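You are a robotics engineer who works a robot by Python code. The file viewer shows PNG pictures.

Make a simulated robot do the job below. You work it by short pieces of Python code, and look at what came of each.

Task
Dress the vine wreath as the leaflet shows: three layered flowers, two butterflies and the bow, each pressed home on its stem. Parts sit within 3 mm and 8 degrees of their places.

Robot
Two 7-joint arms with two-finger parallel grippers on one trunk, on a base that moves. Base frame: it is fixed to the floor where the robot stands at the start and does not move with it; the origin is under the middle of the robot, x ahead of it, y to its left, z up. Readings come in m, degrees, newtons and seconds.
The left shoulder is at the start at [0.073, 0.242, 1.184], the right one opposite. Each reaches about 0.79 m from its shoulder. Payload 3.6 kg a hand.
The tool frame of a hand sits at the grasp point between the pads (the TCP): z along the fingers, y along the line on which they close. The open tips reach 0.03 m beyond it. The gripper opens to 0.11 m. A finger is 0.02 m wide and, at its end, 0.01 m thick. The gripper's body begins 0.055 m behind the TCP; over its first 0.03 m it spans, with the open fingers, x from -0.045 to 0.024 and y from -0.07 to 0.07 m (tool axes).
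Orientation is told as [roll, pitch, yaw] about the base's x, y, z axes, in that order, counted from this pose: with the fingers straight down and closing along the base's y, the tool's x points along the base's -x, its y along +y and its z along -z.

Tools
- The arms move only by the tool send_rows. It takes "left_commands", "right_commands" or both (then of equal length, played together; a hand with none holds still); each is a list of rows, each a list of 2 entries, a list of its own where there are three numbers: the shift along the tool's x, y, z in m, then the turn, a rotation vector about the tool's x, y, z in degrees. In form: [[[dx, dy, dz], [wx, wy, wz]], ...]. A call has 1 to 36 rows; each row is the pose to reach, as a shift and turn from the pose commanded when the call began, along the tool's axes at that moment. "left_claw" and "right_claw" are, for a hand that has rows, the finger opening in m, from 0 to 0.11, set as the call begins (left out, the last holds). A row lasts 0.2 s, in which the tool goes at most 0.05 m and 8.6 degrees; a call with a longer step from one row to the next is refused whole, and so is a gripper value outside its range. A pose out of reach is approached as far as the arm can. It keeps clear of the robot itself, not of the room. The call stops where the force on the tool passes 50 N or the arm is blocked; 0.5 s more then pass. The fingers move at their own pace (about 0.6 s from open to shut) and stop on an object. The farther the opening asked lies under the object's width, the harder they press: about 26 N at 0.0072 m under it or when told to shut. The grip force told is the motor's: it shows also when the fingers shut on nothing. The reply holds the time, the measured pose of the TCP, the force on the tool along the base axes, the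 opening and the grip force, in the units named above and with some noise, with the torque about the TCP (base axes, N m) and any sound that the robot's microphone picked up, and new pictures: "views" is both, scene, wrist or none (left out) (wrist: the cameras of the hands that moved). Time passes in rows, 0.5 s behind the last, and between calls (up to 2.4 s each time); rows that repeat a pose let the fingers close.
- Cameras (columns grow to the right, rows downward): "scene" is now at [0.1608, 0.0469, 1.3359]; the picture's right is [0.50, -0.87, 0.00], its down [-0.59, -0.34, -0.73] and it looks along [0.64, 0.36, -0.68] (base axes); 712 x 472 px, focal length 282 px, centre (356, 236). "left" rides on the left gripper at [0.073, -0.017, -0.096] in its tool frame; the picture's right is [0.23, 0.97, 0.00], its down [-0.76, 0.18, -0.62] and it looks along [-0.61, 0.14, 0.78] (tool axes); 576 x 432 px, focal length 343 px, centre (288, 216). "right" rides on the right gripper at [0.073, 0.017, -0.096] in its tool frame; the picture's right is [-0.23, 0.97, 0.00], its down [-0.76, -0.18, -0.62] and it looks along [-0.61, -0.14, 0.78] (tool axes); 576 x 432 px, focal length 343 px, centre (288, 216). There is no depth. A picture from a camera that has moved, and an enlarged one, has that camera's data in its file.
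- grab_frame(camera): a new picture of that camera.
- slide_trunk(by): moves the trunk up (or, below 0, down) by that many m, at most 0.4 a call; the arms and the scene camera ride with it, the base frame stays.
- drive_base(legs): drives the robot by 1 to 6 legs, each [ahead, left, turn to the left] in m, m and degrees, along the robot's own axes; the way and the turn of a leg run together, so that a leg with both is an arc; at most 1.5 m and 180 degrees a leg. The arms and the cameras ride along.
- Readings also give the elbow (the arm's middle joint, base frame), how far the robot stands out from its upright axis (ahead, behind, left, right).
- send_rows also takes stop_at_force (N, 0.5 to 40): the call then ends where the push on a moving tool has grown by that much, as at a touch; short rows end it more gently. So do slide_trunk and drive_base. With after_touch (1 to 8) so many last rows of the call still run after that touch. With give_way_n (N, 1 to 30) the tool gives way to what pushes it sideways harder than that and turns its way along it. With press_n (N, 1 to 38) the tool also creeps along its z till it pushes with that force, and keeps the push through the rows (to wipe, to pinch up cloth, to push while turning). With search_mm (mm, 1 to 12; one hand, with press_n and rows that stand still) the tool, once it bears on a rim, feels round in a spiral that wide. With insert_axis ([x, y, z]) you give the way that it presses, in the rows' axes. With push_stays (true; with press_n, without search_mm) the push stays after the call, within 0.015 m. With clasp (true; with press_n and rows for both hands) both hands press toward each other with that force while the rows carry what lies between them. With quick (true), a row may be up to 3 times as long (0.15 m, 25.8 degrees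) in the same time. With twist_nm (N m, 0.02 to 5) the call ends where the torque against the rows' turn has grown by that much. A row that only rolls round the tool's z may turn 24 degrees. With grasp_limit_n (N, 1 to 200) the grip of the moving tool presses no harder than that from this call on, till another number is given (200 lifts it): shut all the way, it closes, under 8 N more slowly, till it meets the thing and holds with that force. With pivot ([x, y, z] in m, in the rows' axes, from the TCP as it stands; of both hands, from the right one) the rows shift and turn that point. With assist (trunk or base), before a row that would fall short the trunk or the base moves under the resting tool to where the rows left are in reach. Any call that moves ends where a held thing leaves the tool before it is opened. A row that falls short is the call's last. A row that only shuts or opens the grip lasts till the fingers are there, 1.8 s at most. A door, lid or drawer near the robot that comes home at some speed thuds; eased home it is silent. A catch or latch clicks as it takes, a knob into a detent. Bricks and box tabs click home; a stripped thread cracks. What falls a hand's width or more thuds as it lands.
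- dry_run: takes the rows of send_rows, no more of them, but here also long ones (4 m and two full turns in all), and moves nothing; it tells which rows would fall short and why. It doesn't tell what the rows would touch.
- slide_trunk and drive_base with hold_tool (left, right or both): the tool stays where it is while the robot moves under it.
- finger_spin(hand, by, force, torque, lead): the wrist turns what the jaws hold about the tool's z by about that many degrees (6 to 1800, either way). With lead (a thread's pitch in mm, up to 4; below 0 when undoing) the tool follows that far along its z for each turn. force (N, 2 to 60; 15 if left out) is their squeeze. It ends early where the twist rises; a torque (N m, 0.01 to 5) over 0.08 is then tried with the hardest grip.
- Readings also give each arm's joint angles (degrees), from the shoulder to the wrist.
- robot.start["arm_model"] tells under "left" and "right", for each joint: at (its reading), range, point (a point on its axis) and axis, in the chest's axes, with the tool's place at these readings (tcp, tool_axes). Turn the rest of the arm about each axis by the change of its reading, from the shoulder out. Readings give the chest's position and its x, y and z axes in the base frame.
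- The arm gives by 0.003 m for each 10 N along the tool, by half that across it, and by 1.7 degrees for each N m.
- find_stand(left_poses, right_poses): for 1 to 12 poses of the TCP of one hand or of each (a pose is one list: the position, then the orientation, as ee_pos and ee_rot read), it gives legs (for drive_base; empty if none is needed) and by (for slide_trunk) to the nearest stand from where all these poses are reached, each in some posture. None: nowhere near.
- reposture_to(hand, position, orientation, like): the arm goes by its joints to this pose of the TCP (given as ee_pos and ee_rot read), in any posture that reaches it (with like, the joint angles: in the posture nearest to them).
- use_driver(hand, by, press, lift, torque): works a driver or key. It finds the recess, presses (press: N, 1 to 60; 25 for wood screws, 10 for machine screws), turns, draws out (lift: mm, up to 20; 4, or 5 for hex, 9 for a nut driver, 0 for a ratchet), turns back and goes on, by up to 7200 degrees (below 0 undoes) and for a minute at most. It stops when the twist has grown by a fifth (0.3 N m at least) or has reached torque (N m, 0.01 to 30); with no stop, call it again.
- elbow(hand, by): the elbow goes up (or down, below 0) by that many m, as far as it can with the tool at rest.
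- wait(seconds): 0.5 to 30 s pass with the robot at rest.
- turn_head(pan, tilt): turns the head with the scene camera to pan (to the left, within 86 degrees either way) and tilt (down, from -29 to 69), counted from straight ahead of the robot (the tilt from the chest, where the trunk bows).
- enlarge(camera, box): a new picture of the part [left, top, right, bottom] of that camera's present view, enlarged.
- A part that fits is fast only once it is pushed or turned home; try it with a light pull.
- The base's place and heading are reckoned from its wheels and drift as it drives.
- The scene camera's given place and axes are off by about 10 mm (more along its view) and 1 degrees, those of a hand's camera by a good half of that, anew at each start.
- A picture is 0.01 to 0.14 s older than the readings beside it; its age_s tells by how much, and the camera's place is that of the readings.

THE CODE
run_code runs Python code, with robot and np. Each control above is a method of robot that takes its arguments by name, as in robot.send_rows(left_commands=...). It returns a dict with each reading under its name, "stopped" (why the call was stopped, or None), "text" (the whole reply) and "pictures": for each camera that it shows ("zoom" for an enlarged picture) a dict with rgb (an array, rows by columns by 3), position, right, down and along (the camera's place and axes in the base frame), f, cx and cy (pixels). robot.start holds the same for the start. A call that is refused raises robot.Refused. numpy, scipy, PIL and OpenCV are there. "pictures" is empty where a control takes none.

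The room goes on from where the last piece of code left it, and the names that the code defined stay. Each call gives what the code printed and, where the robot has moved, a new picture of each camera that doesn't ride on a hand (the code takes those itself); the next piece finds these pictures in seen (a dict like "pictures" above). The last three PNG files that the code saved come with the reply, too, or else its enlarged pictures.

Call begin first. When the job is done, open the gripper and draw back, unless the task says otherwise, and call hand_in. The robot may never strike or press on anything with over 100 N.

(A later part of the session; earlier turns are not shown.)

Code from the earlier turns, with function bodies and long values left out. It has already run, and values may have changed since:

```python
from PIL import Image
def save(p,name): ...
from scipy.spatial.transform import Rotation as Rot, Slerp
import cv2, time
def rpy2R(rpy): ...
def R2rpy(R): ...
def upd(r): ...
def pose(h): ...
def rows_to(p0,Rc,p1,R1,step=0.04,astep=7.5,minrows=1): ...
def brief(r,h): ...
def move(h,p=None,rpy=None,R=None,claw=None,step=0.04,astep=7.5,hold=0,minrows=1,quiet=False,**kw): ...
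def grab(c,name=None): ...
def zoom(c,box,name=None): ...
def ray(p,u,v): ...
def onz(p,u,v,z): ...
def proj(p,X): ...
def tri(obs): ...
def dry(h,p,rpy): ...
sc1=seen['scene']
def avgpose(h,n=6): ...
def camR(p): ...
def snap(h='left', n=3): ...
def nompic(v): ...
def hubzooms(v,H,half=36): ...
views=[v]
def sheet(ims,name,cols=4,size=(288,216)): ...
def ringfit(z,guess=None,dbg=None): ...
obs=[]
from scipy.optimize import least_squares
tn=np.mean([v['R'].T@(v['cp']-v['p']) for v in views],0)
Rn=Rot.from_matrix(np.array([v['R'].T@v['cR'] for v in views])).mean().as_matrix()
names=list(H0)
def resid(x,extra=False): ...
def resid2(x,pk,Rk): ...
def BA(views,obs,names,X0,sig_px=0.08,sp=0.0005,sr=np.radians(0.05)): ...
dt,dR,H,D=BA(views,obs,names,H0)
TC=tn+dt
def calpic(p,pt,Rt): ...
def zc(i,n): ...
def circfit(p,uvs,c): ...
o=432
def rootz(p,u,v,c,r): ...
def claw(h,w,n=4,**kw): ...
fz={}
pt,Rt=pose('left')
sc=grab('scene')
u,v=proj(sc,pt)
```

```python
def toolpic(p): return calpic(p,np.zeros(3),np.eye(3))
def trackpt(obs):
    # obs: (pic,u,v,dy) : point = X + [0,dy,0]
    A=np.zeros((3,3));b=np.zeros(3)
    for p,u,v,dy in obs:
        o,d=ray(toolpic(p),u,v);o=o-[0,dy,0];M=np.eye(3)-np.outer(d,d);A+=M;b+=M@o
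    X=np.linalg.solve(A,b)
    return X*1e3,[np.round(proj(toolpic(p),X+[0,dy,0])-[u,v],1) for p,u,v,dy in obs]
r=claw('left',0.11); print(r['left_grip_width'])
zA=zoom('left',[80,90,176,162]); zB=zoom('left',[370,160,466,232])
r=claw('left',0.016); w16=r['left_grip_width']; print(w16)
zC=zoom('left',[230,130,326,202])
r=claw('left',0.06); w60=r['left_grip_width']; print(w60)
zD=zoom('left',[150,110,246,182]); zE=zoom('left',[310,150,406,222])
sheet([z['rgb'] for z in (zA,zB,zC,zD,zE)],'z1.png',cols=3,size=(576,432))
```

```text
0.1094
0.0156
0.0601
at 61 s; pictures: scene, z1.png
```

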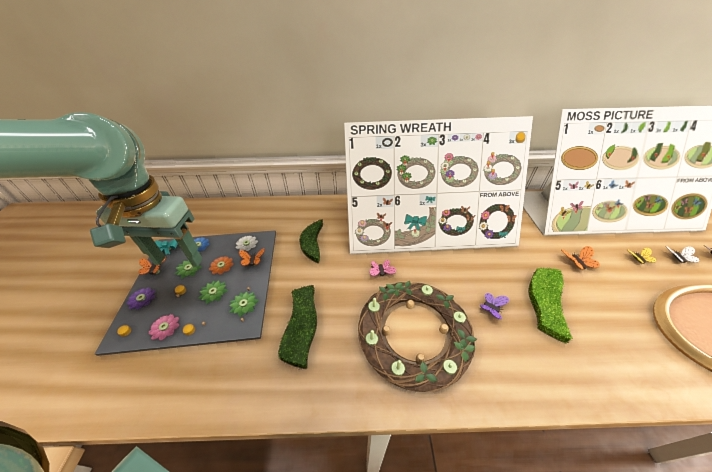

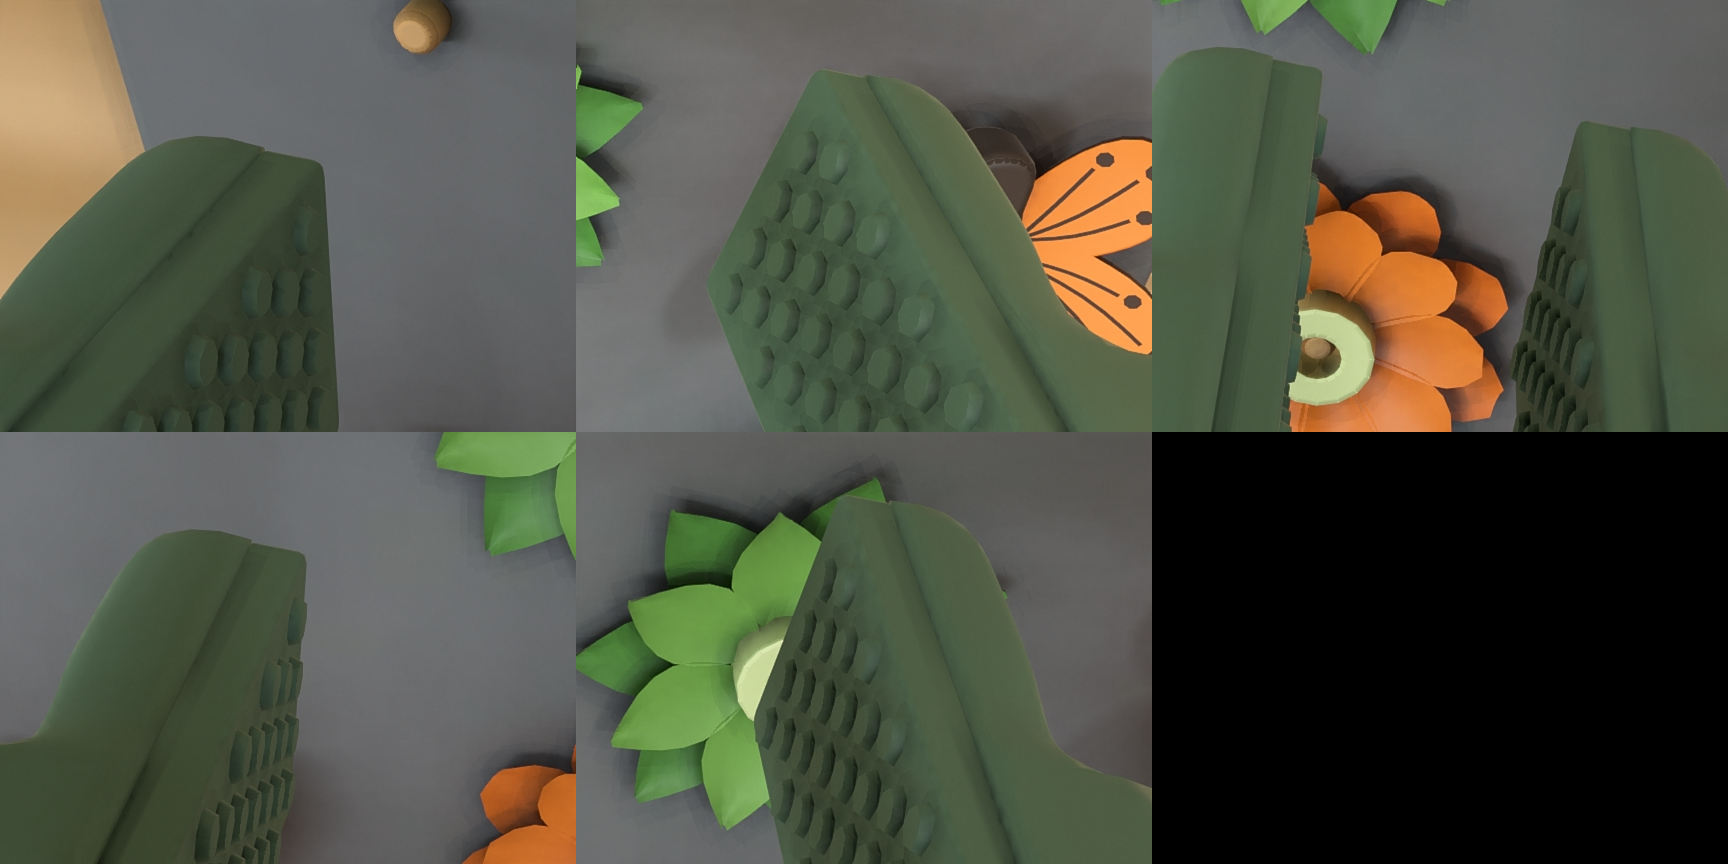

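```python
W=0.1097
print('L seam',trackpt([(zA,263,149,-W/2),(zD,251,542-432,-0.03),(zC,1273-1152,59,-0.0079)]))
print('R seam',trackpt([(zB,866-576,77,W/2),(zE,890-576,502-432,0.03),(zC,1631-1152,129,0.0079)]))
print('L corner',trackpt([(zA,323,163,-W/2),(zD,306,555-432,-0.03),(zC,1322-1152,70,-0.0079)]))
print('R corner',trackpt([(zB,816-576,70,W/2),(zE,843-576,495-432,0.03),(zC,1581-1152,121,0.0079)]))
print('R far',trackpt([(zB,707-576,286,W/2),(zE,754-576,718-432,0.03),(zC,1513-1152,357,0.0079)]))
print(TC)
```

```text
L seam (array([ 9.6899, -4.0079, 29.3958]), [array([-1.1,  0.5]), array([1.9, 0.2]), array([-0.8, -0.7])])
R seam (array([ 9.5269,  4.2635, 29.7015]), [array([ 0.3, -0.4]), array([-0.5,  0.5]), array([ 0.2, -0.1])])
L corner (array([ 9.1389, -0.7419, 30.2266]), [array([-0.7,  0.4]), array([ 1.2, -0.2]), array([-0.6, -0.1])])
R corner (array([ 8.9866,  1.0651, 30.4403]), [array([ 1.5, -0.7]), array([-2.5,  0.2]), array([1.1, 0.6])])
R far (array([-9.6805,  0.6075, 29.4128]), [array([ 1.1, -1.2]), array([-2.1,  2.3]), array([ 1. , -1.1])])
[ 0.0714 -0.0117 -0.0933]
at 61 s; pictures: none, as the robot has not moved
```

```python
TC=TC+np.array([0.0002,-0.00014,0])
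print('leaflet',onz(sc1,349,252,0.804),onz(sc1,520,246,0.804))
for n,(u,v) in dict(pink=(374,304),white=(371,336),purple=(398,368),b1=(427,289),b2=(460,317),bow=(450,367)).items():
    print(n,onz(sc1,u,v,0.835))
def view(h='left'):
    r=upd(robot.wait(seconds=0.5)); p=grab(h)
    v=dict(p=np.array(r[h+'_ee_pos']),R=rpy2R(r[h+'_ee_rot']),pic=p,cp=np.array(p['position']),cR=camR(p))
    v['R2']=v['cR']@Rn.T; v['p2']=v['cp']-v['R2']@tn
    v['pm']=(v['p']+v['p2'])/2; v['Rm']=Rot.from_matrix(np.array([v['R'],v['R'],v['R2']])).mean().as_matrix()
    v['cal']=calpic(p,v['pm'],v['Rm'])
    return v
def vzoom(v,X,wpx=96,name=None):
    u,w=proj(v['cal'],X); hp=wpx*3//4
    u0=int(np.clip(u-wpx/2,0,576-wpx)); w0=int(np.clip(w-hp/2,0,432-hp))
    return calpic(zoom('left',[u0,w0,u0+wpx,w0+hp],name),v['pm'],v['Rm'])
r=claw('left',0.11)
print(dry('left',[0.53,0.06,0.98],[0,0,0]))
r=move('left',[0.56,0.25,0.99],[0,0,0]); print(r['left_joint angles'],r['left_elbow'])
r=move('left',[0.52,0.06,0.98],[0,0,0],hold=1); print(r['left_joint angles'],r['left_elbow'],r['right_ee_pos'])
v=view(); save(v['pic'],'z1.png')
```

```text
leaflet [0.7533 0.2003 0.804 ] [ 0.8069 -0.2337  0.804 ]
pink [0.5905 0.1342 0.835 ]
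white [0.523  0.1376 0.835 ]
purple [0.4697 0.0897 0.835 ]
b1 [0.6348 0.0244 0.835 ]
b2 [ 0.5744 -0.0328  0.835 ]
bow [0.4781 0.0014 0.835 ]
every row is in reach
left pos [0.5591, 0.2509, 0.9897] rot [0.0, 0.2, 0.1] F [-0.9, -0.2, 0.7] M [0.01, 0.0, 0.0] w 0.1099 ff 0.1 stopped None t 63.9
[67.4, 53.6, -54.7, 129.2, 134.7, -138.8, 142.5] [0.5267, 0.5247, 1.0954]
left pos [0.5189, 0.0605, 0.9811] rot [0.0, -0.3, -0.3] F [0.3, -0.2, -1.3] M [0.0, 0.0, 0.01] w 0.1099 ff 0.0 stopped None t 65.7
[82.0, 19.5, -74.4, 109.6, 126.0, -131.4, 154.8] [0.571, 0.3362, 1.1058] [0.2586, -0.1725, 1.1144]
at 66 s; pictures: scene, z1.png
```

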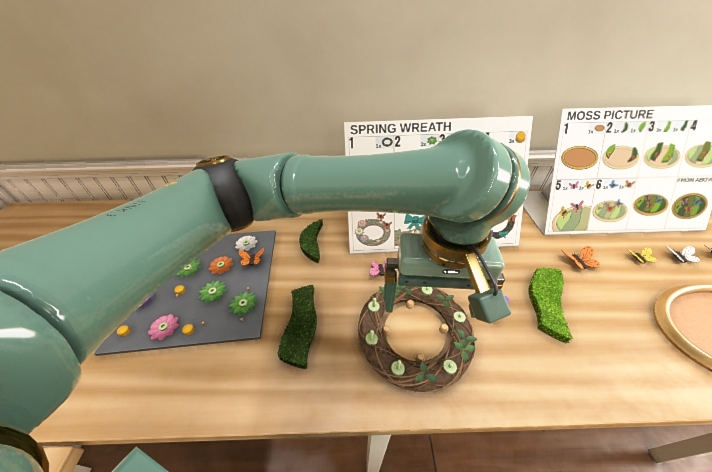

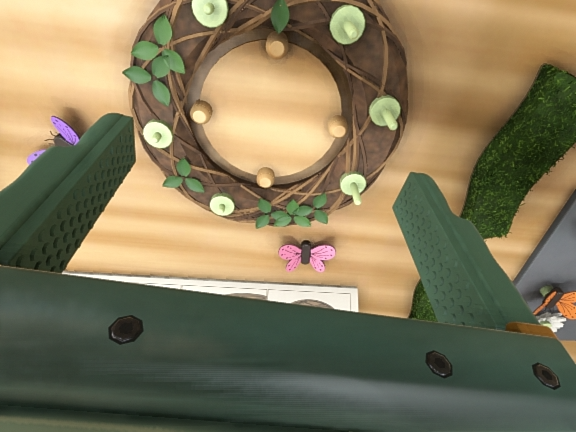

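```python
St0={n:onz(v['cal'],*uv,0.835) for n,uv in dict(pink=(353,183),white=(385,110),purple=(347,23),b1=(222,205),b2=(157,134),bow=(210,10)).items()}
print(St0)
def stemzooms(v,H,wpx=96):
    out={}
    for n,X in H.items():
        u,w=proj(v['cal'],X+[0,0,0.005])
        if 25<u<551 and 20<w<300: out[n]=vzoom(v,X+[0,0,0.005],wpx)
    return out
v['z']=stemzooms(v,St0); wv=[v]
for rpy,pp in [([0,0,0],[0.465,0.06,0.95]),([0,0,-45],[0.50,0.10,0.95]),([0,0,-90],[0.53,0.15,0.95]),([0,0,-135],[0.58,0.12,0.96])]:
    t=dry('left',pp,rpy); print(t)
    if 'every row' not in t: continue
    r=move('left',pp,rpy,hold=1); print(r['left_joint angles'],r['left_elbow'],r['chest position'])
    v=view(); v['z']=stemzooms(v,St0); wv.append(v)
sheet([v['pic']['rgb'] for v in wv],'z1.png',cols=3,size=(432,324))
ims=[];idx=[]
for i,v in enumerate(wv):
    for n in St0:
        im=v['z'][n]['rgb'].copy() if n in v['z'] else np.zeros((432,576,3),np.uint8)
        cv2.putText(im,f"{i}{n}",(2,30),0,1,(255,255,255),2); ims.append(im)
sheet(ims,'z2.png',cols=6)
```

```text
{'pink': array([0.5907, 0.1359, 0.835 ]), 'white': array([0.5262, 0.138 , 0.835 ]), 'purple': array([0.4791, 0.0937, 0.835 ]), 'b1': array([0.6361, 0.0313, 0.835 ]), 'b2': array([ 0.5792, -0.0225,  0.835 ]), 'bow': array([0.4898, 0.0106, 0.835 ])}
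every row is in reach
left pos [0.4661, 0.0594, 0.9482] rot [-0.1, 0.1, 0.2] F [0.7, -0.6, 0.3] M [0.01, -0.01, 0.02] w 0.1099 ff 0.0 stopped None t 67.0
[80.5, 17.4, -81.2, 116.5, 119.6, -124.8, 161.1] [0.5702, 0.3259, 1.0955] [0.1697, 0.1493, 1.1873]
every row is in reach
left pos [0.4988, 0.1004, 0.9505] rot [0.0, -0.2, -45.0] F [-0.3, 0.4, 0.0] M [0.01, -0.01, 0.01] w 0.1099 ff 0.0 stopped None t 69.5
[73.3, 24.9, -71.8, 119.6, 123.8, -135.8, 115.0] [0.5625, 0.3697, 1.0675] [0.1685, 0.1488, 1.1869]
every row is in reach
left pos [0.5311, 0.1483, 0.9505] rot [0.0, -0.4, -90.4] F [0.3, 0.2, 0.3] M [-0.03, -0.01, -0.05] w 0.1099 ff 0.1 stopped None t 71.8
[67.4, 33.9, -63.8, 122.5, 125.9, -140.3, 64.1] [0.5513, 0.4258, 1.0548] [0.1685, 0.149, 1.1869]
every row is in reach
left pos [0.5789, 0.1215, 0.9607] rot [-0.2, 0.3, -135.2] F [0.2, -0.5, -1.0] M [-0.01, 0.01, 0.01] w 0.1099 ff 0.1 stopped None t 73.9
[70.6, 28.7, -62.2, 109.4, 126.0, -142.3, 12.4] [0.5594, 0.3926, 1.0611] [0.1688, 0.1488, 1.1866]
at 74 s; pictures: scene, z1.png, z2.png
```

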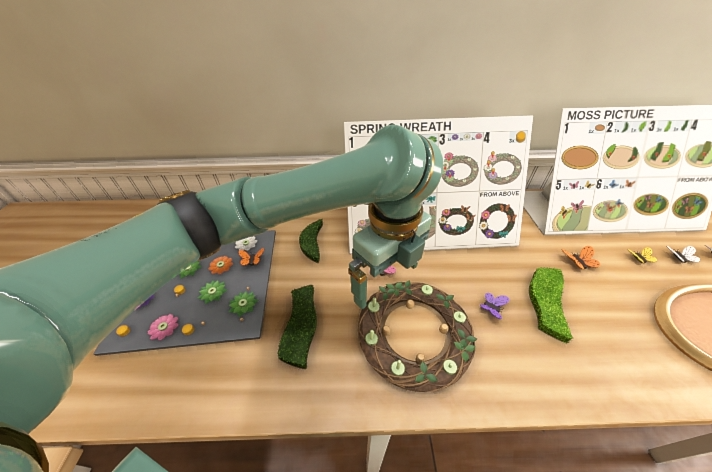

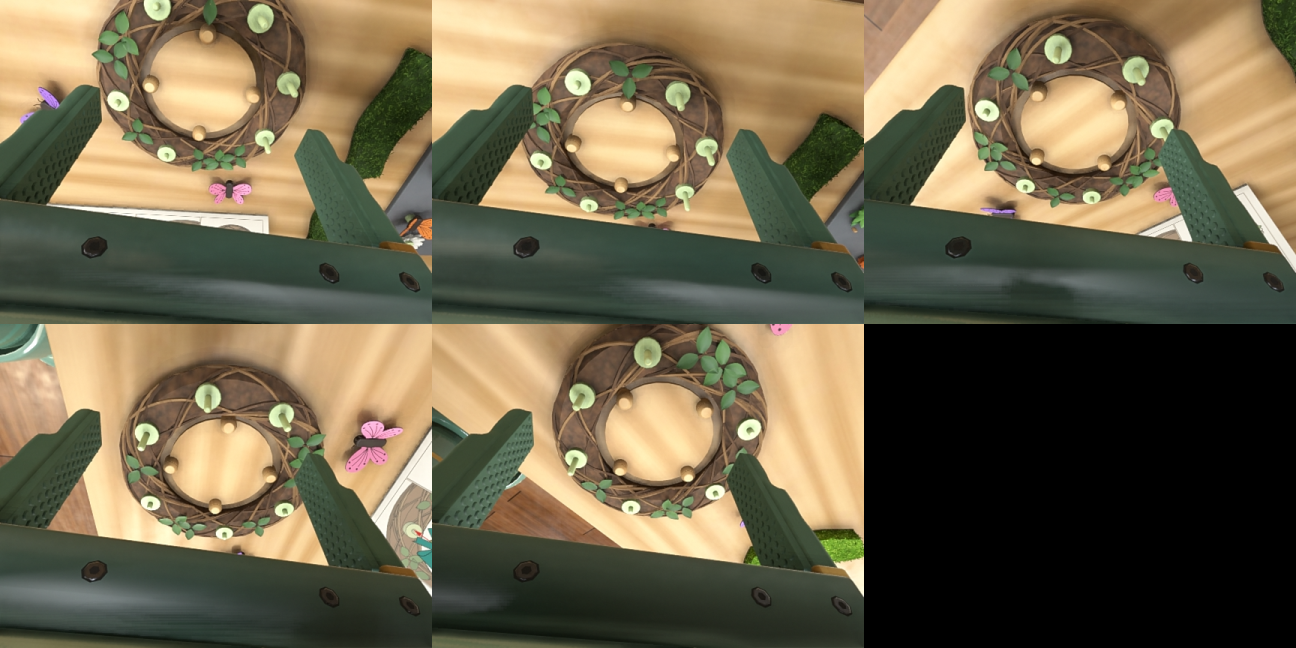

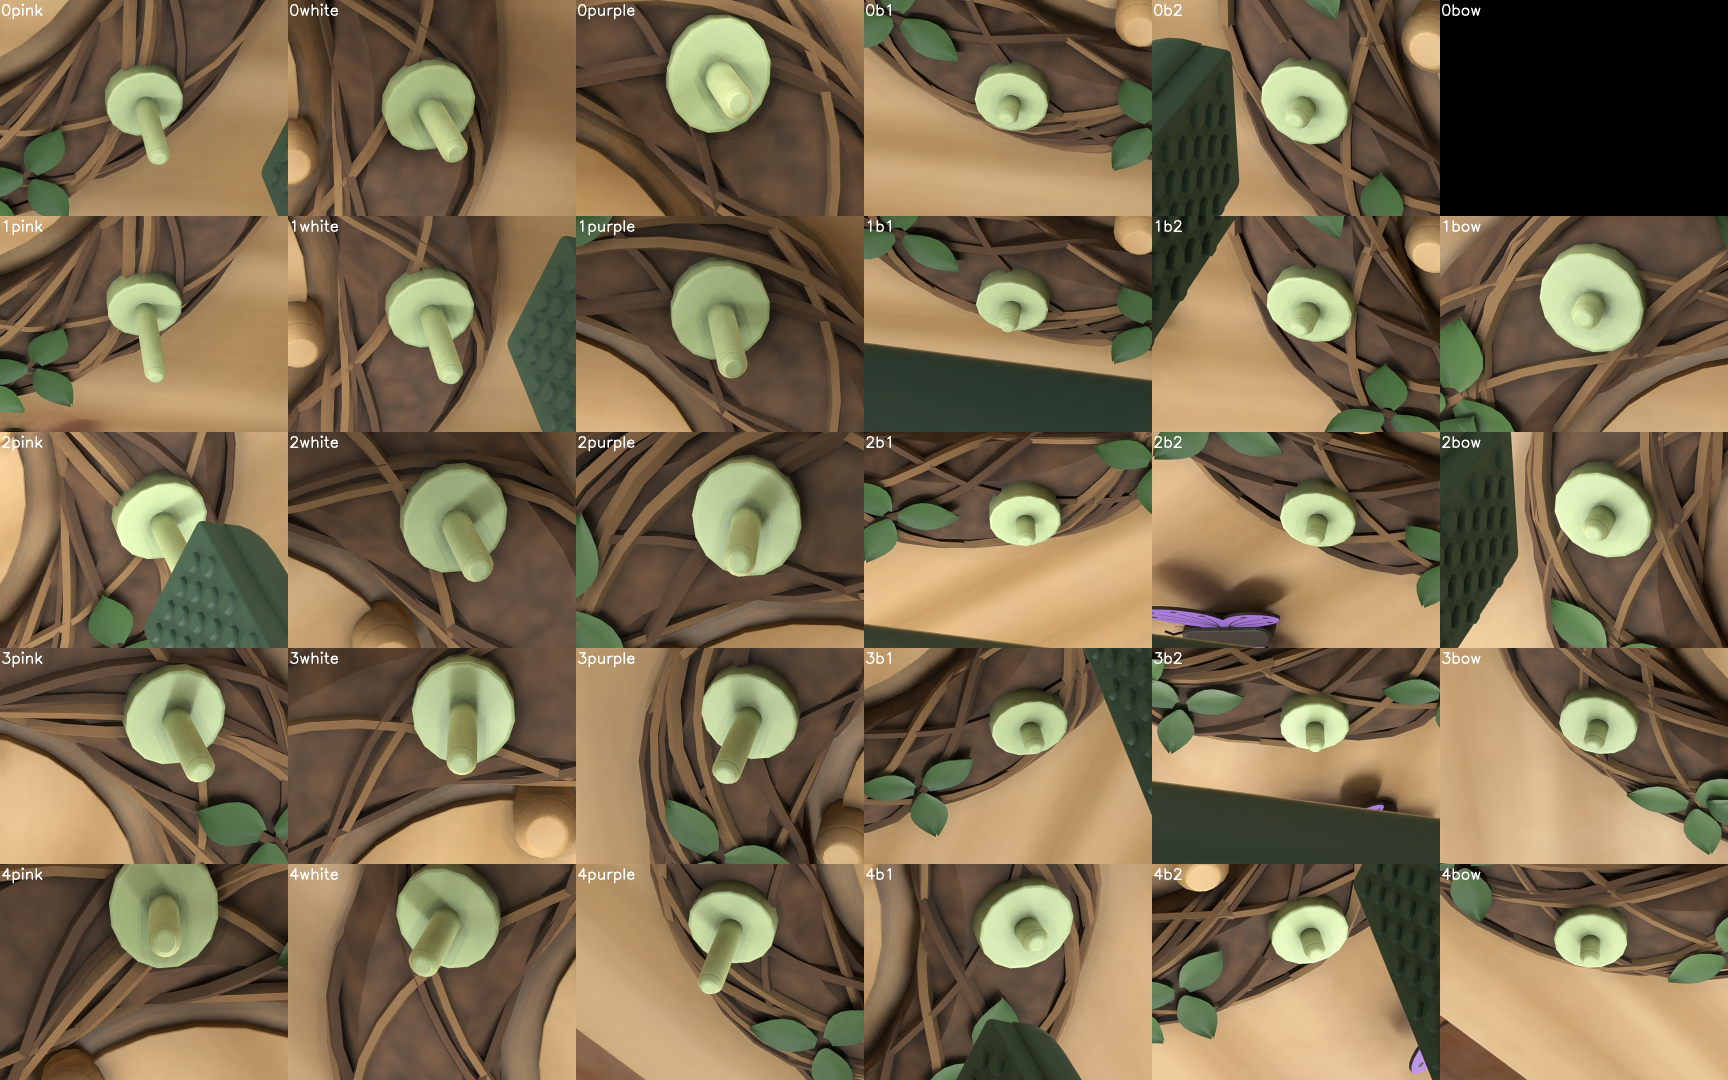

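```python
picks={0:dict(pink=(159,157),white=(455,151),purple=(738,103),b1=(1008,116),b2=(1297,117)),
1:dict(pink=(155,376),white=(451,376),purple=(733,366),b1=(1009,326),b2=(1301,327),bow=(1583,316)),
2:dict(white=(478,569),purple=(739,563),b1=(1026,539),b2=(1315,536),bow=(1596,526)),
3:dict(pink=(200,770),white=(461,763),purple=(726,775),b1=(1034,746),b2=(1315,746),bow=(1596,745)),
4:dict(pink=(164,943),white=(424,966),purple=(710,985),b1=(1037,944),b2=(1315,951),bow=(1589,960))}
sn=list(St0); Tip={}
wobs=[]
for n in sn:
    ob=[(wv[i]['z'][n],(picks[i][n][0]%288+0.5)*2,(picks[i][n][1]%216+0.5)*2) for i in picks if n in picks[i]]
    X,res=tri(ob); Tip[n]=X; print(n,X,np.array(res).tolist())
    for i in picks:
        if n in picks[i]:
            z=wv[i]['z'][n]; wobs.append((i+len(views),'t'+n,((picks[i][n][0]%288+0.5)*2-z['cx'])/z['f'],((picks[i][n][1]%216+0.5)*2-z['cy'])/z['f']))
def circle3(c,r,n=48):
    a=np.linspace(0,2*np.pi,n,endpoint=False); return np.array(c)+r*np.c_[np.cos(a),np.sin(a),0*a]
def projN(p,X):
    d=np.array(X)-np.array(p['position']); z=d@np.array(p['along'])
    return np.c_[p['cx']+p['f']*(d@np.array(p['right']))/z,p['cy']+p['f']*(d@np.array(p['down']))/z]
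def drawc(im,p,c,r,col=(255,0,0)):
    q=projN(p,circle3(c,r))-0.5
    cv2.polylines(im,[np.round(q*16).astype(np.int32)],True,col,1,cv2.LINE_AA,4)
from scipy.ndimage import map_coordinates, gaussian_filter
from scipy.optimize import minimize
def edgescore(p,G,c,r,dr=0.00025):
    a=projN(p,circle3(c,r-dr,90))-0.5;b=projN(p,circle3(c,r+dr,90))-0.5
    d=map_coordinates(G,[a[:,1],a[:,0]],order=1,mode='nearest')-map_coordinates(G,[b[:,1],b[:,0]],order=1,mode='nearest')
    return np.mean(np.tanh(d/40))
Disc={}
for n in sn:
    L=[(v['z'][n],gaussian_filter(v['z'][n]['rgb'][...,1].astype(float),1.2)) for v in wv if n in v['z']]
    best=None
    for z0 in (0.830,0.833,0.836):
      for r0 in (0.0105,0.0115):
        s=minimize(lambda x:-sum(edgescore(p,G,x[:3]/1e3,x[3]/1e3) for p,G in L),np.r_[Tip[n][:2],z0,r0]*1e3,method='Nelder-Mead',options=dict(initial_simplex=np.r_[Tip[n][:2],z0,r0]*1e3+np.r_[np.zeros((1,4)),np.eye(4)*0.7],xatol=0.01,fatol=1e-4))
        if best is None or s.fun<best.fun: best=s
    Disc[n]=best.x/1e3; print(n,best.x,best.fun/len(L))
```

```text
pink [0.5983 0.1402 0.8514] [[-0.3, 1.3], [5.6, -2.2], [-3.3, 2.4], [7.2, 0.3]]
white [0.5311 0.1425 0.8515] [[-0.0, 4.3], [5.8, -3.8], [-4.2, 4.3], [-2.6, -0.6], [3.2, -0.8]]
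purple [0.4821 0.0966 0.8514] [[-0.5, 4.5], [4.4, -2.7], [-2.5, 2.2], [-2.2, -2.3], [3.2, 1.1]]
b1 [0.6447 0.0313 0.8333] [[1.0, 3.6], [0.2, -1.4], [-3.4, 1.2], [-1.0, -0.5], [-1.2, -2.7]]
b2 [ 0.5855 -0.024   0.8329] [[2.0, 4.7], [0.9, -1.4], [-4.7, 3.7], [-1.4, -4.9], [0.7, 0.6]]
bow [0.4906 0.0096 0.8334] [[5.5, -0.9], [-4.4, 12.2], [-6.6, -4.2], [2.2, -3.7]]
pink [598.2111 140.5153 825.4773  10.7989] -0.5953527723978039
white [530.9307 142.8936 825.6005  10.8907] -0.5912452641397279
purple [481.7791  96.739  825.5472  10.9071] -0.71986284947048
b1 [644.953   31.1213 825.5397  10.8771] -0.805830757027764
b2 [585.614  -24.3124 825.6026  10.8669] -0.8492958201370344
bow [490.6191   9.5645 826.1481  10.8458] -0.8697532527623003
at 74 s; pictures: none, as the robot has not moved
```

```python
def fitdisc(p,c0,r=0.01087,ch=1,rng=1.2):
    G=gaussian_filter(p['rgb'][...,ch].astype(float),1.2); best=None
    for d in [(0,0),(rng,0),(-rng,0),(0,rng),(0,-rng)]:
        x0=np.array(c0[:2])*1e3+d
        s=minimize(lambda x:-edgescore(p,G,np.r_[x/1e3,c0[2]],r),x0,method='Nelder-Mead',options=dict(initial_simplex=x0+np.r_[np.zeros((1,2)),np.eye(2)*0.5],xatol=0.01,fatol=1e-4))
        if best is None or s.fun<best.fun: best=s
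    return np.r_[best.x/1e3,c0[2]],-best.fun
dobs=[];ims=[]
for i,v in enumerate(wv):
    for n in sn:
        if n not in v['z']: ims.append(np.zeros((432,576,3),np.uint8)); continue
        z=v['z'][n]; c,sco=fitdisc(z,np.r_[Disc[n][:2],0.8256])
        im=z['rgb'].copy(); drawc(im,z,c,0.01087); drawc(im,z,np.r_[c[:2],Tip[n][2]],0.002,(0,0,255)); cv2.putText(im,f"{i}{n} {sco:.2f}",(2,30),0,1,(255,255,255),2); ims.append(im)
        u,w=proj(z,c)
        if sco>0.55: dobs.append((i+len(views),'d'+n,(u-z['cx'])/z['f'],(w-z['cy'])/z['f']))
sheet(ims,'z1.png',cols=6)
X0=dict(H); X0.update({'t'+n:Tip[n] for n in sn}); X0.update({'d'+n:Disc[n][:3] for n in sn})
dt2,dR2,XX,D2=BA(views+wv,obs+wobs+dobs,list(X0),X0,sig_px=0.1)
for n in XX: print(n,XX[n])
print(tn+dt2,TC)
```

```text
px rms 0.19253100497455444 dt [-1.9522  5.171   2.9816] [0.5846 0.5472 1.4858] dR [-0.1261  0.0151  0.8985] [0.0429 0.1399 0.1688]
pose corr rms [0.3263 0.2278 0.369 ] [0.0213 0.0274 0.0378]
leaf3 [0.5935 0.4097 0.8176]
leaf2 [0.6179 0.4858 0.8177]
leaf1 [0.6777 0.5714 0.8176]
pink [0.5323 0.5456 0.8177]
orange [0.6906 0.4987 0.8176]
blue [0.7504 0.5844 0.8176]
white [0.7638 0.4647 0.8175]
purple [0.5921 0.6318 0.8171]
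tpink [0.5981 0.1403 0.852 ]
twhite [0.5313 0.1425 0.8519]
tpurple [0.4825 0.0968 0.8517]
tb1 [0.6442 0.0318 0.8341]
tb2 [ 0.5855 -0.0235  0.8332]
tbow [0.4907 0.0096 0.8334]
dpink [0.5984 0.1404 0.8261]
dwhite [0.5314 0.1427 0.826 ]
dpurple [0.4824 0.0968 0.826 ]
db1 [0.6447 0.0315 0.8262]
db2 [ 0.5856 -0.0237  0.8261]
dbow [0.4908 0.0097 0.8261]
[ 0.0711 -0.0117 -0.093 ] [ 0.0716 -0.0118 -0.0933]
at 74 s; pictures: z1.png
```

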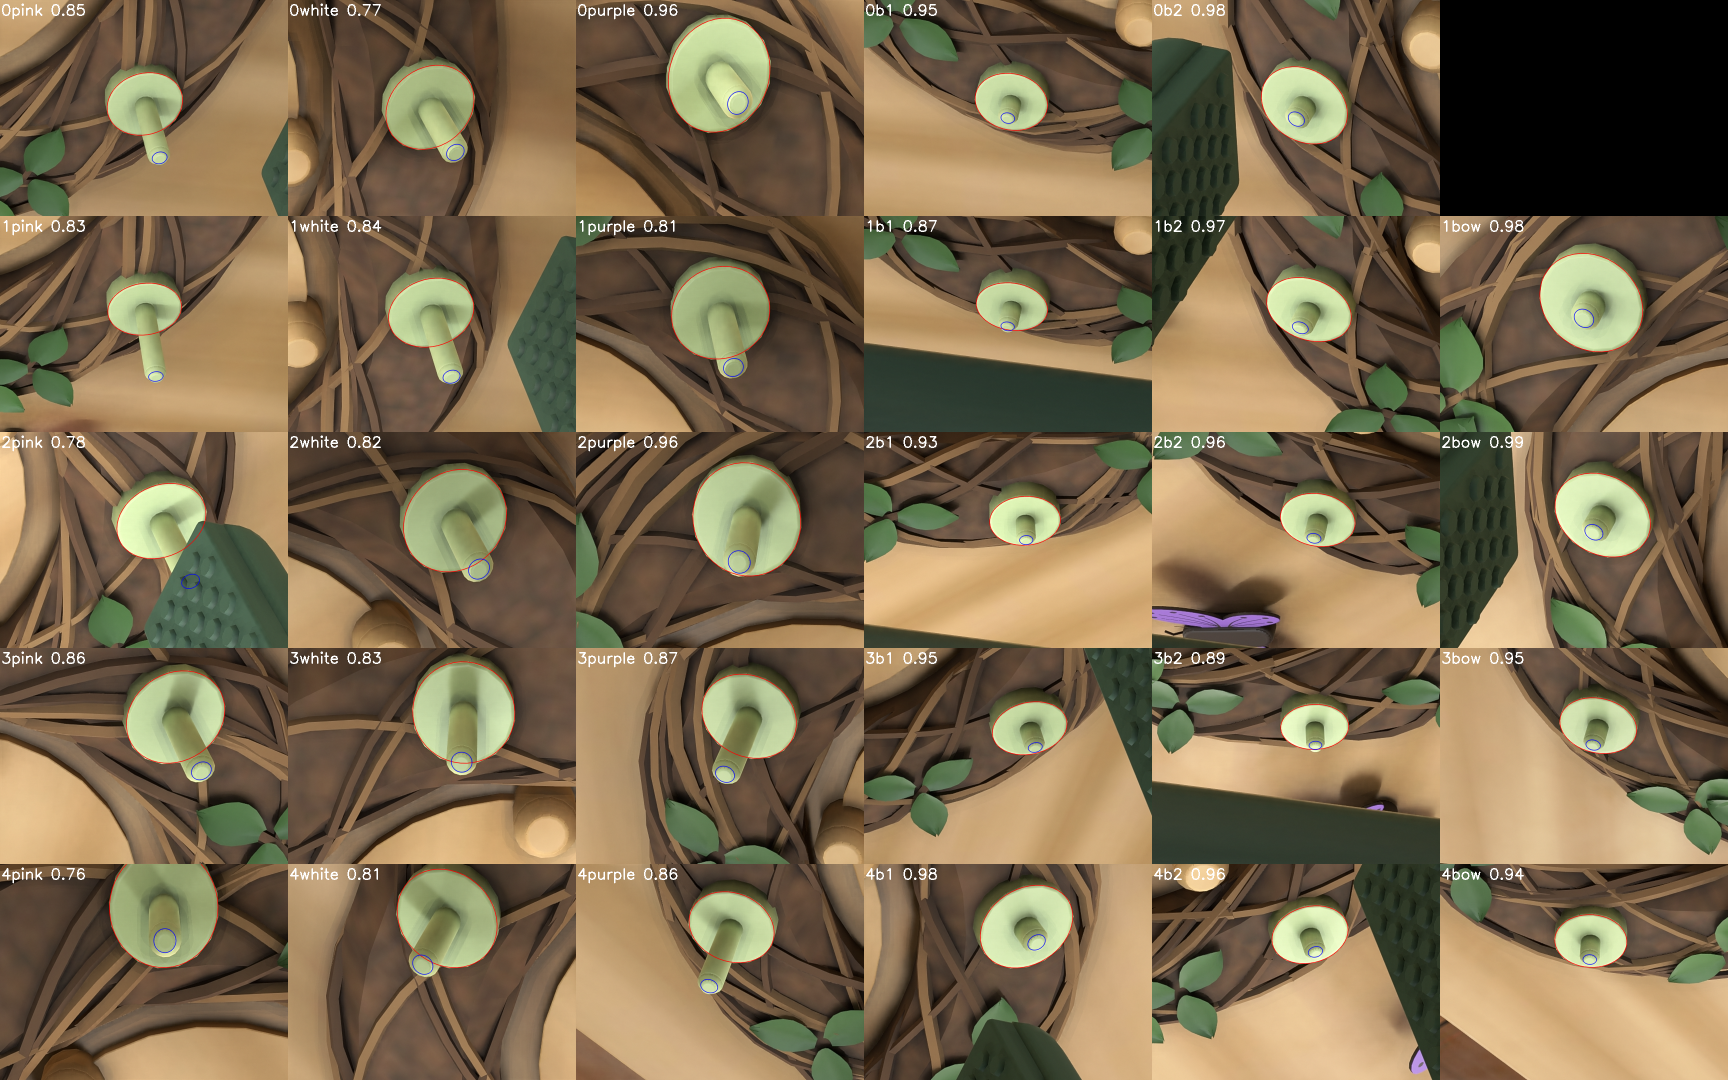

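```python
St={n:(XX['d'+n][:2]*0.7+XX['t'+n][:2]*0.3) for n in sn}; ZS=0.826
H={n:XX[n] for n in names}
r=move('left',[0.56,0.30,0.99],[0,0,-60]); print(r['left_joint angles'],r['left_elbow'])
r=move('left',[0.58,0.48,0.97],[0,0,0]); print(r['left_joint angles'],r['left_elbow'])
r=upd(robot.turn_head(pan=0,tilt=38)); sc2=r['pictures']['scene']
```

```text
left pos [0.5589, 0.3004, 0.988] rot [0.0, -0.3, -60.0] F [0.1, 0.0, -0.8] M [-0.04, -0.01, -0.05] w 0.1099 ff 0.0 stopped None t 77.0
[76.0, 67.8, -65.3, 132.9, 127.9, -121.4, 65.4] [0.5, 0.5801, 1.1391]
left pos [0.5827, 0.4801, 0.972] rot [-0.1, 0.3, -0.3] F [-0.1, -0.2, 0.6] M [-0.01, 0.0, 0.0] w 0.1099 ff 0.0 stopped None t 79.3
[67.0, 100.0, -66.2, 124.8, 120.0, -97.3, 75.9] [0.3655, 0.6614, 1.2058]
at 81 s; pictures: scene
```

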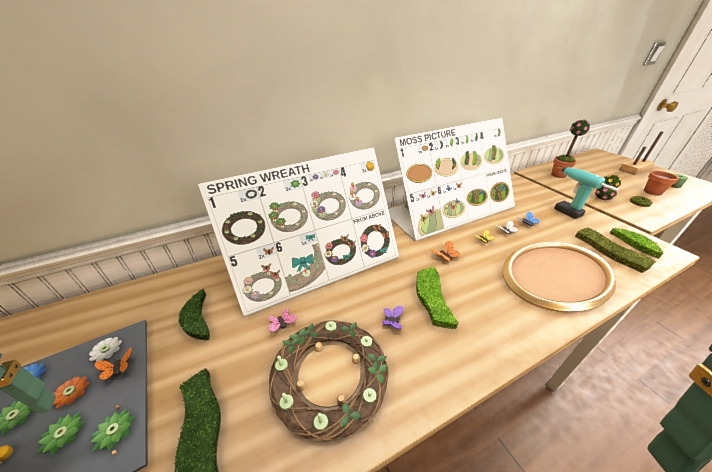

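```python
r=upd(robot.turn_head(pan=25,tilt=48))
print(dry('right',[0.60,-0.17,0.96],[0,-25,10]))
r=move('right',[0.45,-0.17,1.05],[0,-10,0]); print(r['right_joint angles'],r['right_elbow'])
r=move('right',[0.60,-0.16,0.96],[0,-22,13],hold=1); print(r['right_joint angles'],r['right_elbow'])
pr=grab('right','z1.png')
```

```text
every row is in reach
right pos [0.4494, -0.1694, 1.0506] rot [0.0, -9.8, -0.1] F [-0.6, 0.3, -0.1] M [-0.01, -0.01, -0.01] w 0.1103 ff 0.1 stopped None t 84.1
[112.0, 53.3, -94.2, 124.8, -118.9, 101.9, -160.7] [0.2131, -0.3758, 1.2308]
right pos [0.6002, -0.1611, 0.9608] rot [-0.1, -22.2, 13.1] F [-0.1, 0.0, 0.0] M [0.03, 0.0, -0.05] w 0.1103 ff 0.0 stopped None t 85.7
[96.2, 37.9, -95.0, 97.5, -124.6, 75.6, -172.1] [0.2909, -0.3345, 1.1697]
at 86 s; pictures: scene, z1.png
```

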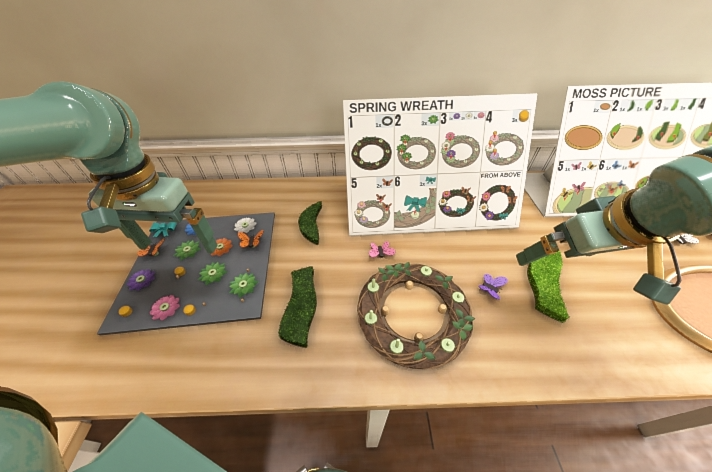

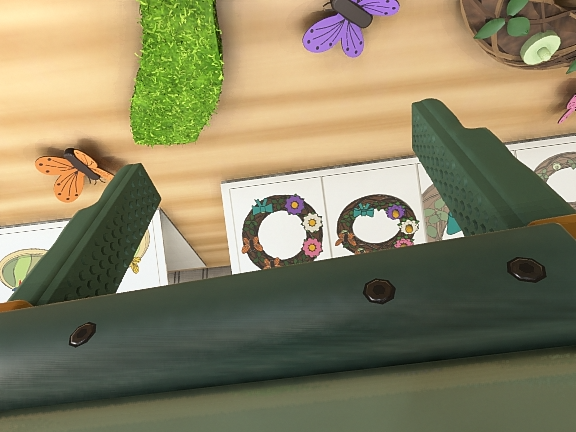

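```python
r=move('right',[0.61,-0.16,0.96],[0,-32,10],hold=1); print(r['right_joint angles'],r['right_elbow'])
pr=grab('right','z1.png')
zl=zoom('right',[220,105,380,225]); Image.fromarray(zl['rgb'][::-1,::-1]).resize((1152,864),Image.LANCZOS).save('z2.png')
```

```text
right pos [0.6112, -0.1602, 0.9597] rot [0.0, -32.1, 10.0] F [-0.2, -0.1, -0.3] M [-0.02, 0.01, -0.01] w 0.1103 ff 0.1 stopped None t 87.5
[92.3, 40.8, -92.7, 102.1, -133.6, 67.5, -161.0] [0.2748, -0.3449, 1.1539]
at 88 s; pictures: scene, z1.png, z2.png
```

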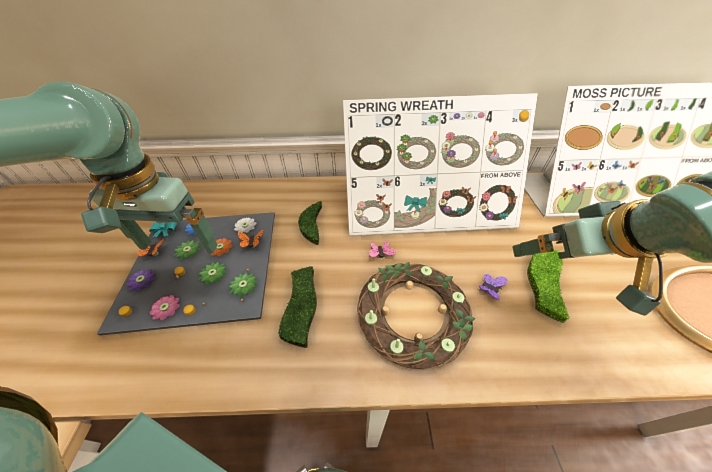

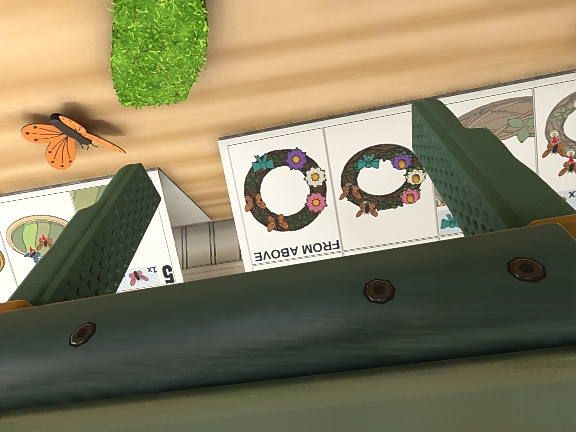

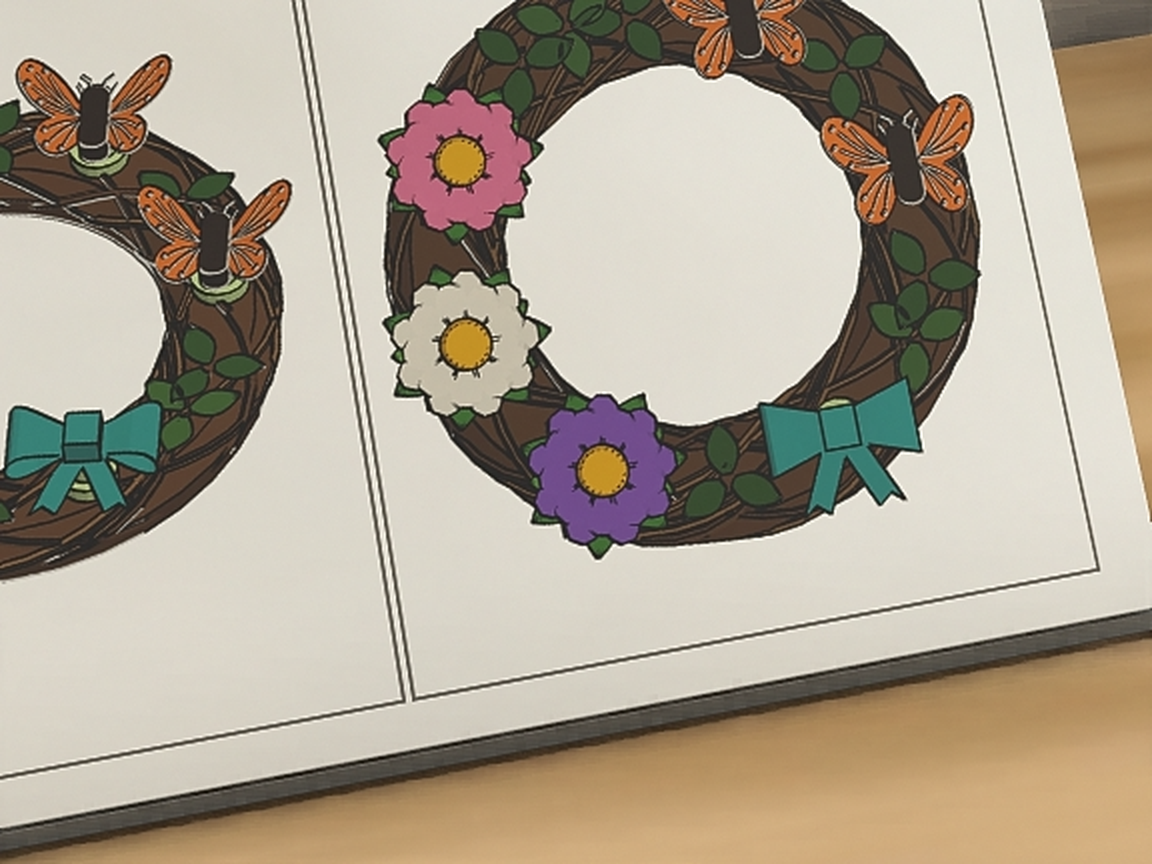

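```python
zl=zoom('right',[222,142,354,241]); big=np.array(Image.fromarray(zl['rgb'][::-1,::-1]).resize((1152,864),Image.LANCZOS)); Image.fromarray(big).save('z2.png')
```

```text
at 88 s; pictures: z2.png
```

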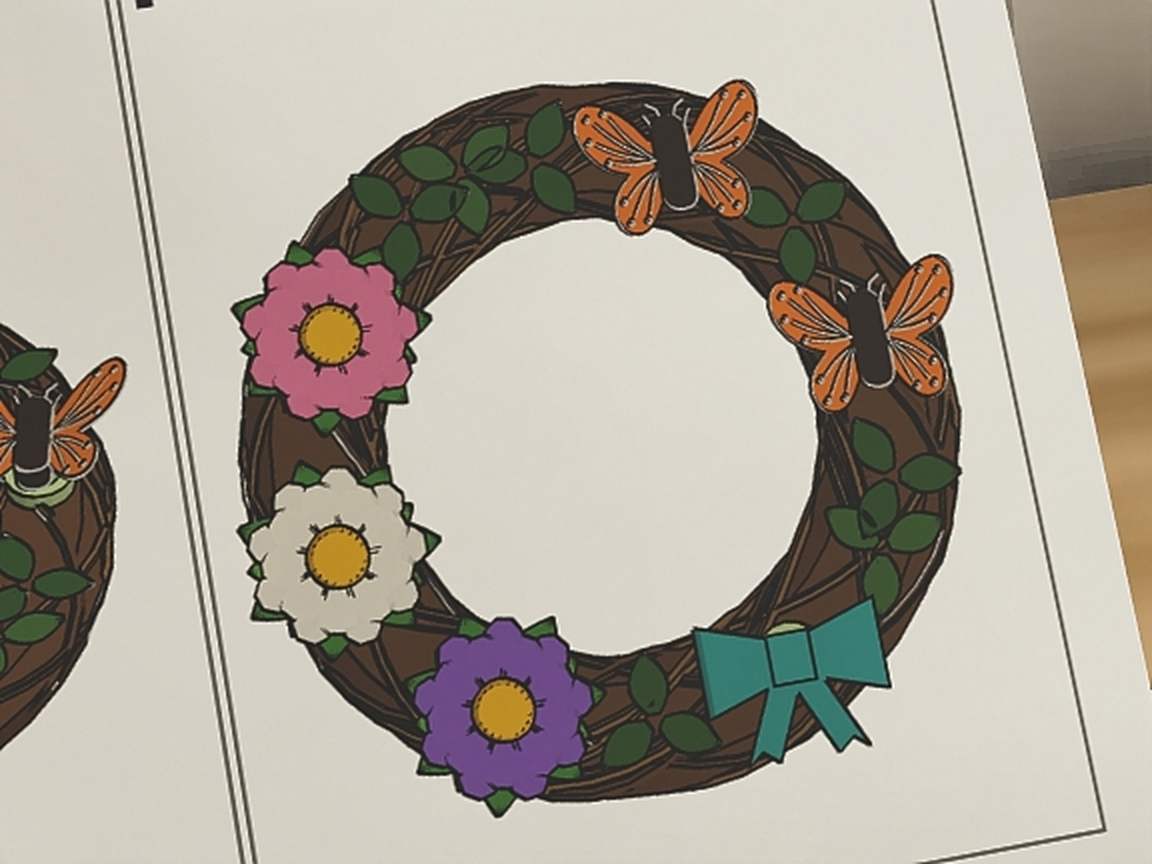

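```python
lp=dict(pink=(331,335),white=(339,558),purple=(504,711),bow=(792,656),b2=(870,337),b1=(675,161))
A=np.array([lp[n] for n in sn],float);B=np.array([St[n] for n in sn])
Hm,_=cv2.findHomography(A,B,0)
mp=lambda uv: cv2.perspectiveTransform(np.array(uv,float).reshape(-1,1,2),Hm)[:,0]
print((mp(A)-B)*1e3)
ang=lambda d: np.degrees(np.arctan2(d[...,1],d[...,0]))
def dirang(a,b): q=mp([a,b]); return ang(q[1]-q[0])
print('panel up',dirang((1104,829),(932,0)),dirang((254,860),(120,0)),'panel right+90',dirang((920,863),(1104,829))+90)
print('b1',dirang((682,207),(668,116)),dirang((587,108),(743,82))+90,'b2',dirang((878,385),(862,290)),dirang((781,283),(936,256))+90)
print('bow',dirang((695,628),(872,601))+90,dirang((712,716),(890,686))+90)
tips=dict(pink=[(292,243),(232,307),(245,398),(326,432),(408,401),(431,318),(380,252)],white=[(300,466),(239,530),(252,620),(335,657),(417,622),(441,538),(389,469)],purple=[(460,619),(417,772),(499,817),(580,775),(605,692),(553,617)])
def phase(a,N): 
    z=np.exp(1j*np.radians(a)*N).mean(); return np.degrees(np.angle(z))/N,abs(z)
for n in tips:
    q=mp(tips[n]); c=np.linalg.lstsq(np.c_[2*q,np.ones(len(q))],(q**2).sum(1),rcond=None)[0][:2]
    print(n,ang(q-c),phase(ang(q-c),7),np.linalg.norm(q-c,axis=1).mean())
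cen=np.linalg.lstsq(np.c_[2*B,np.ones(6)],(B**2).sum(1),rcond=None)[0][:2]; print(cen,np.linalg.norm(B-cen,axis=1),ang(B-cen))
# rectified: up=+x, left=+y
Sx=4500; T=np.array([[0,-Sx,576+Sx*cen[1]],[-Sx,0,540+Sx*cen[0]],[0,0,1]])
rect=cv2.warpPerspective(big,T@Hm,(1152,1080)); Image.fromarray(rect).save('z1.png')
```

```text
[[ 0.0365  0.0323]
 [-0.0015 -0.1714]
 [-0.1052  0.185 ]
 [ 0.0386  0.0546]
 [-0.1132 -0.0352]
 [ 0.1449 -0.0652]]
panel up 5.686888162929572 5.432865510499237 panel right+90 4.744219188069906
b1 3.6437921393171226 5.833555013755401 b2 3.916572796681588 5.706810608584135
bow 3.6703527722676625 4.323344298747713
pink [  17.7682   69.113   122.8485  174.3245 -134.2107  -84.2722  -34.7358] (np.float64(18.69166505236251), np.float64(0.9879973809441444)) 0.03044241779818163
white [  18.7601   69.8584  121.5611  174.2987 -133.7557  -83.9451  -33.792 ] (np.float64(18.99725968719287), np.float64(0.9939323506867753)) 0.030287853050749762
purple [  20.9577  120.3865  173.4516 -134.3183  -84.8664  -33.0029] (np.float64(19.004523773933872), np.float64(0.9897001612511768)) 0.03054585028733349
[0.562  0.0607] [0.0876 0.0875 0.0874 0.0875 0.0875 0.0876] [  65.5334  110.5185  155.5713  -19.4055  -74.4024 -144.3998]
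at 88 s; pictures: z1.png
```

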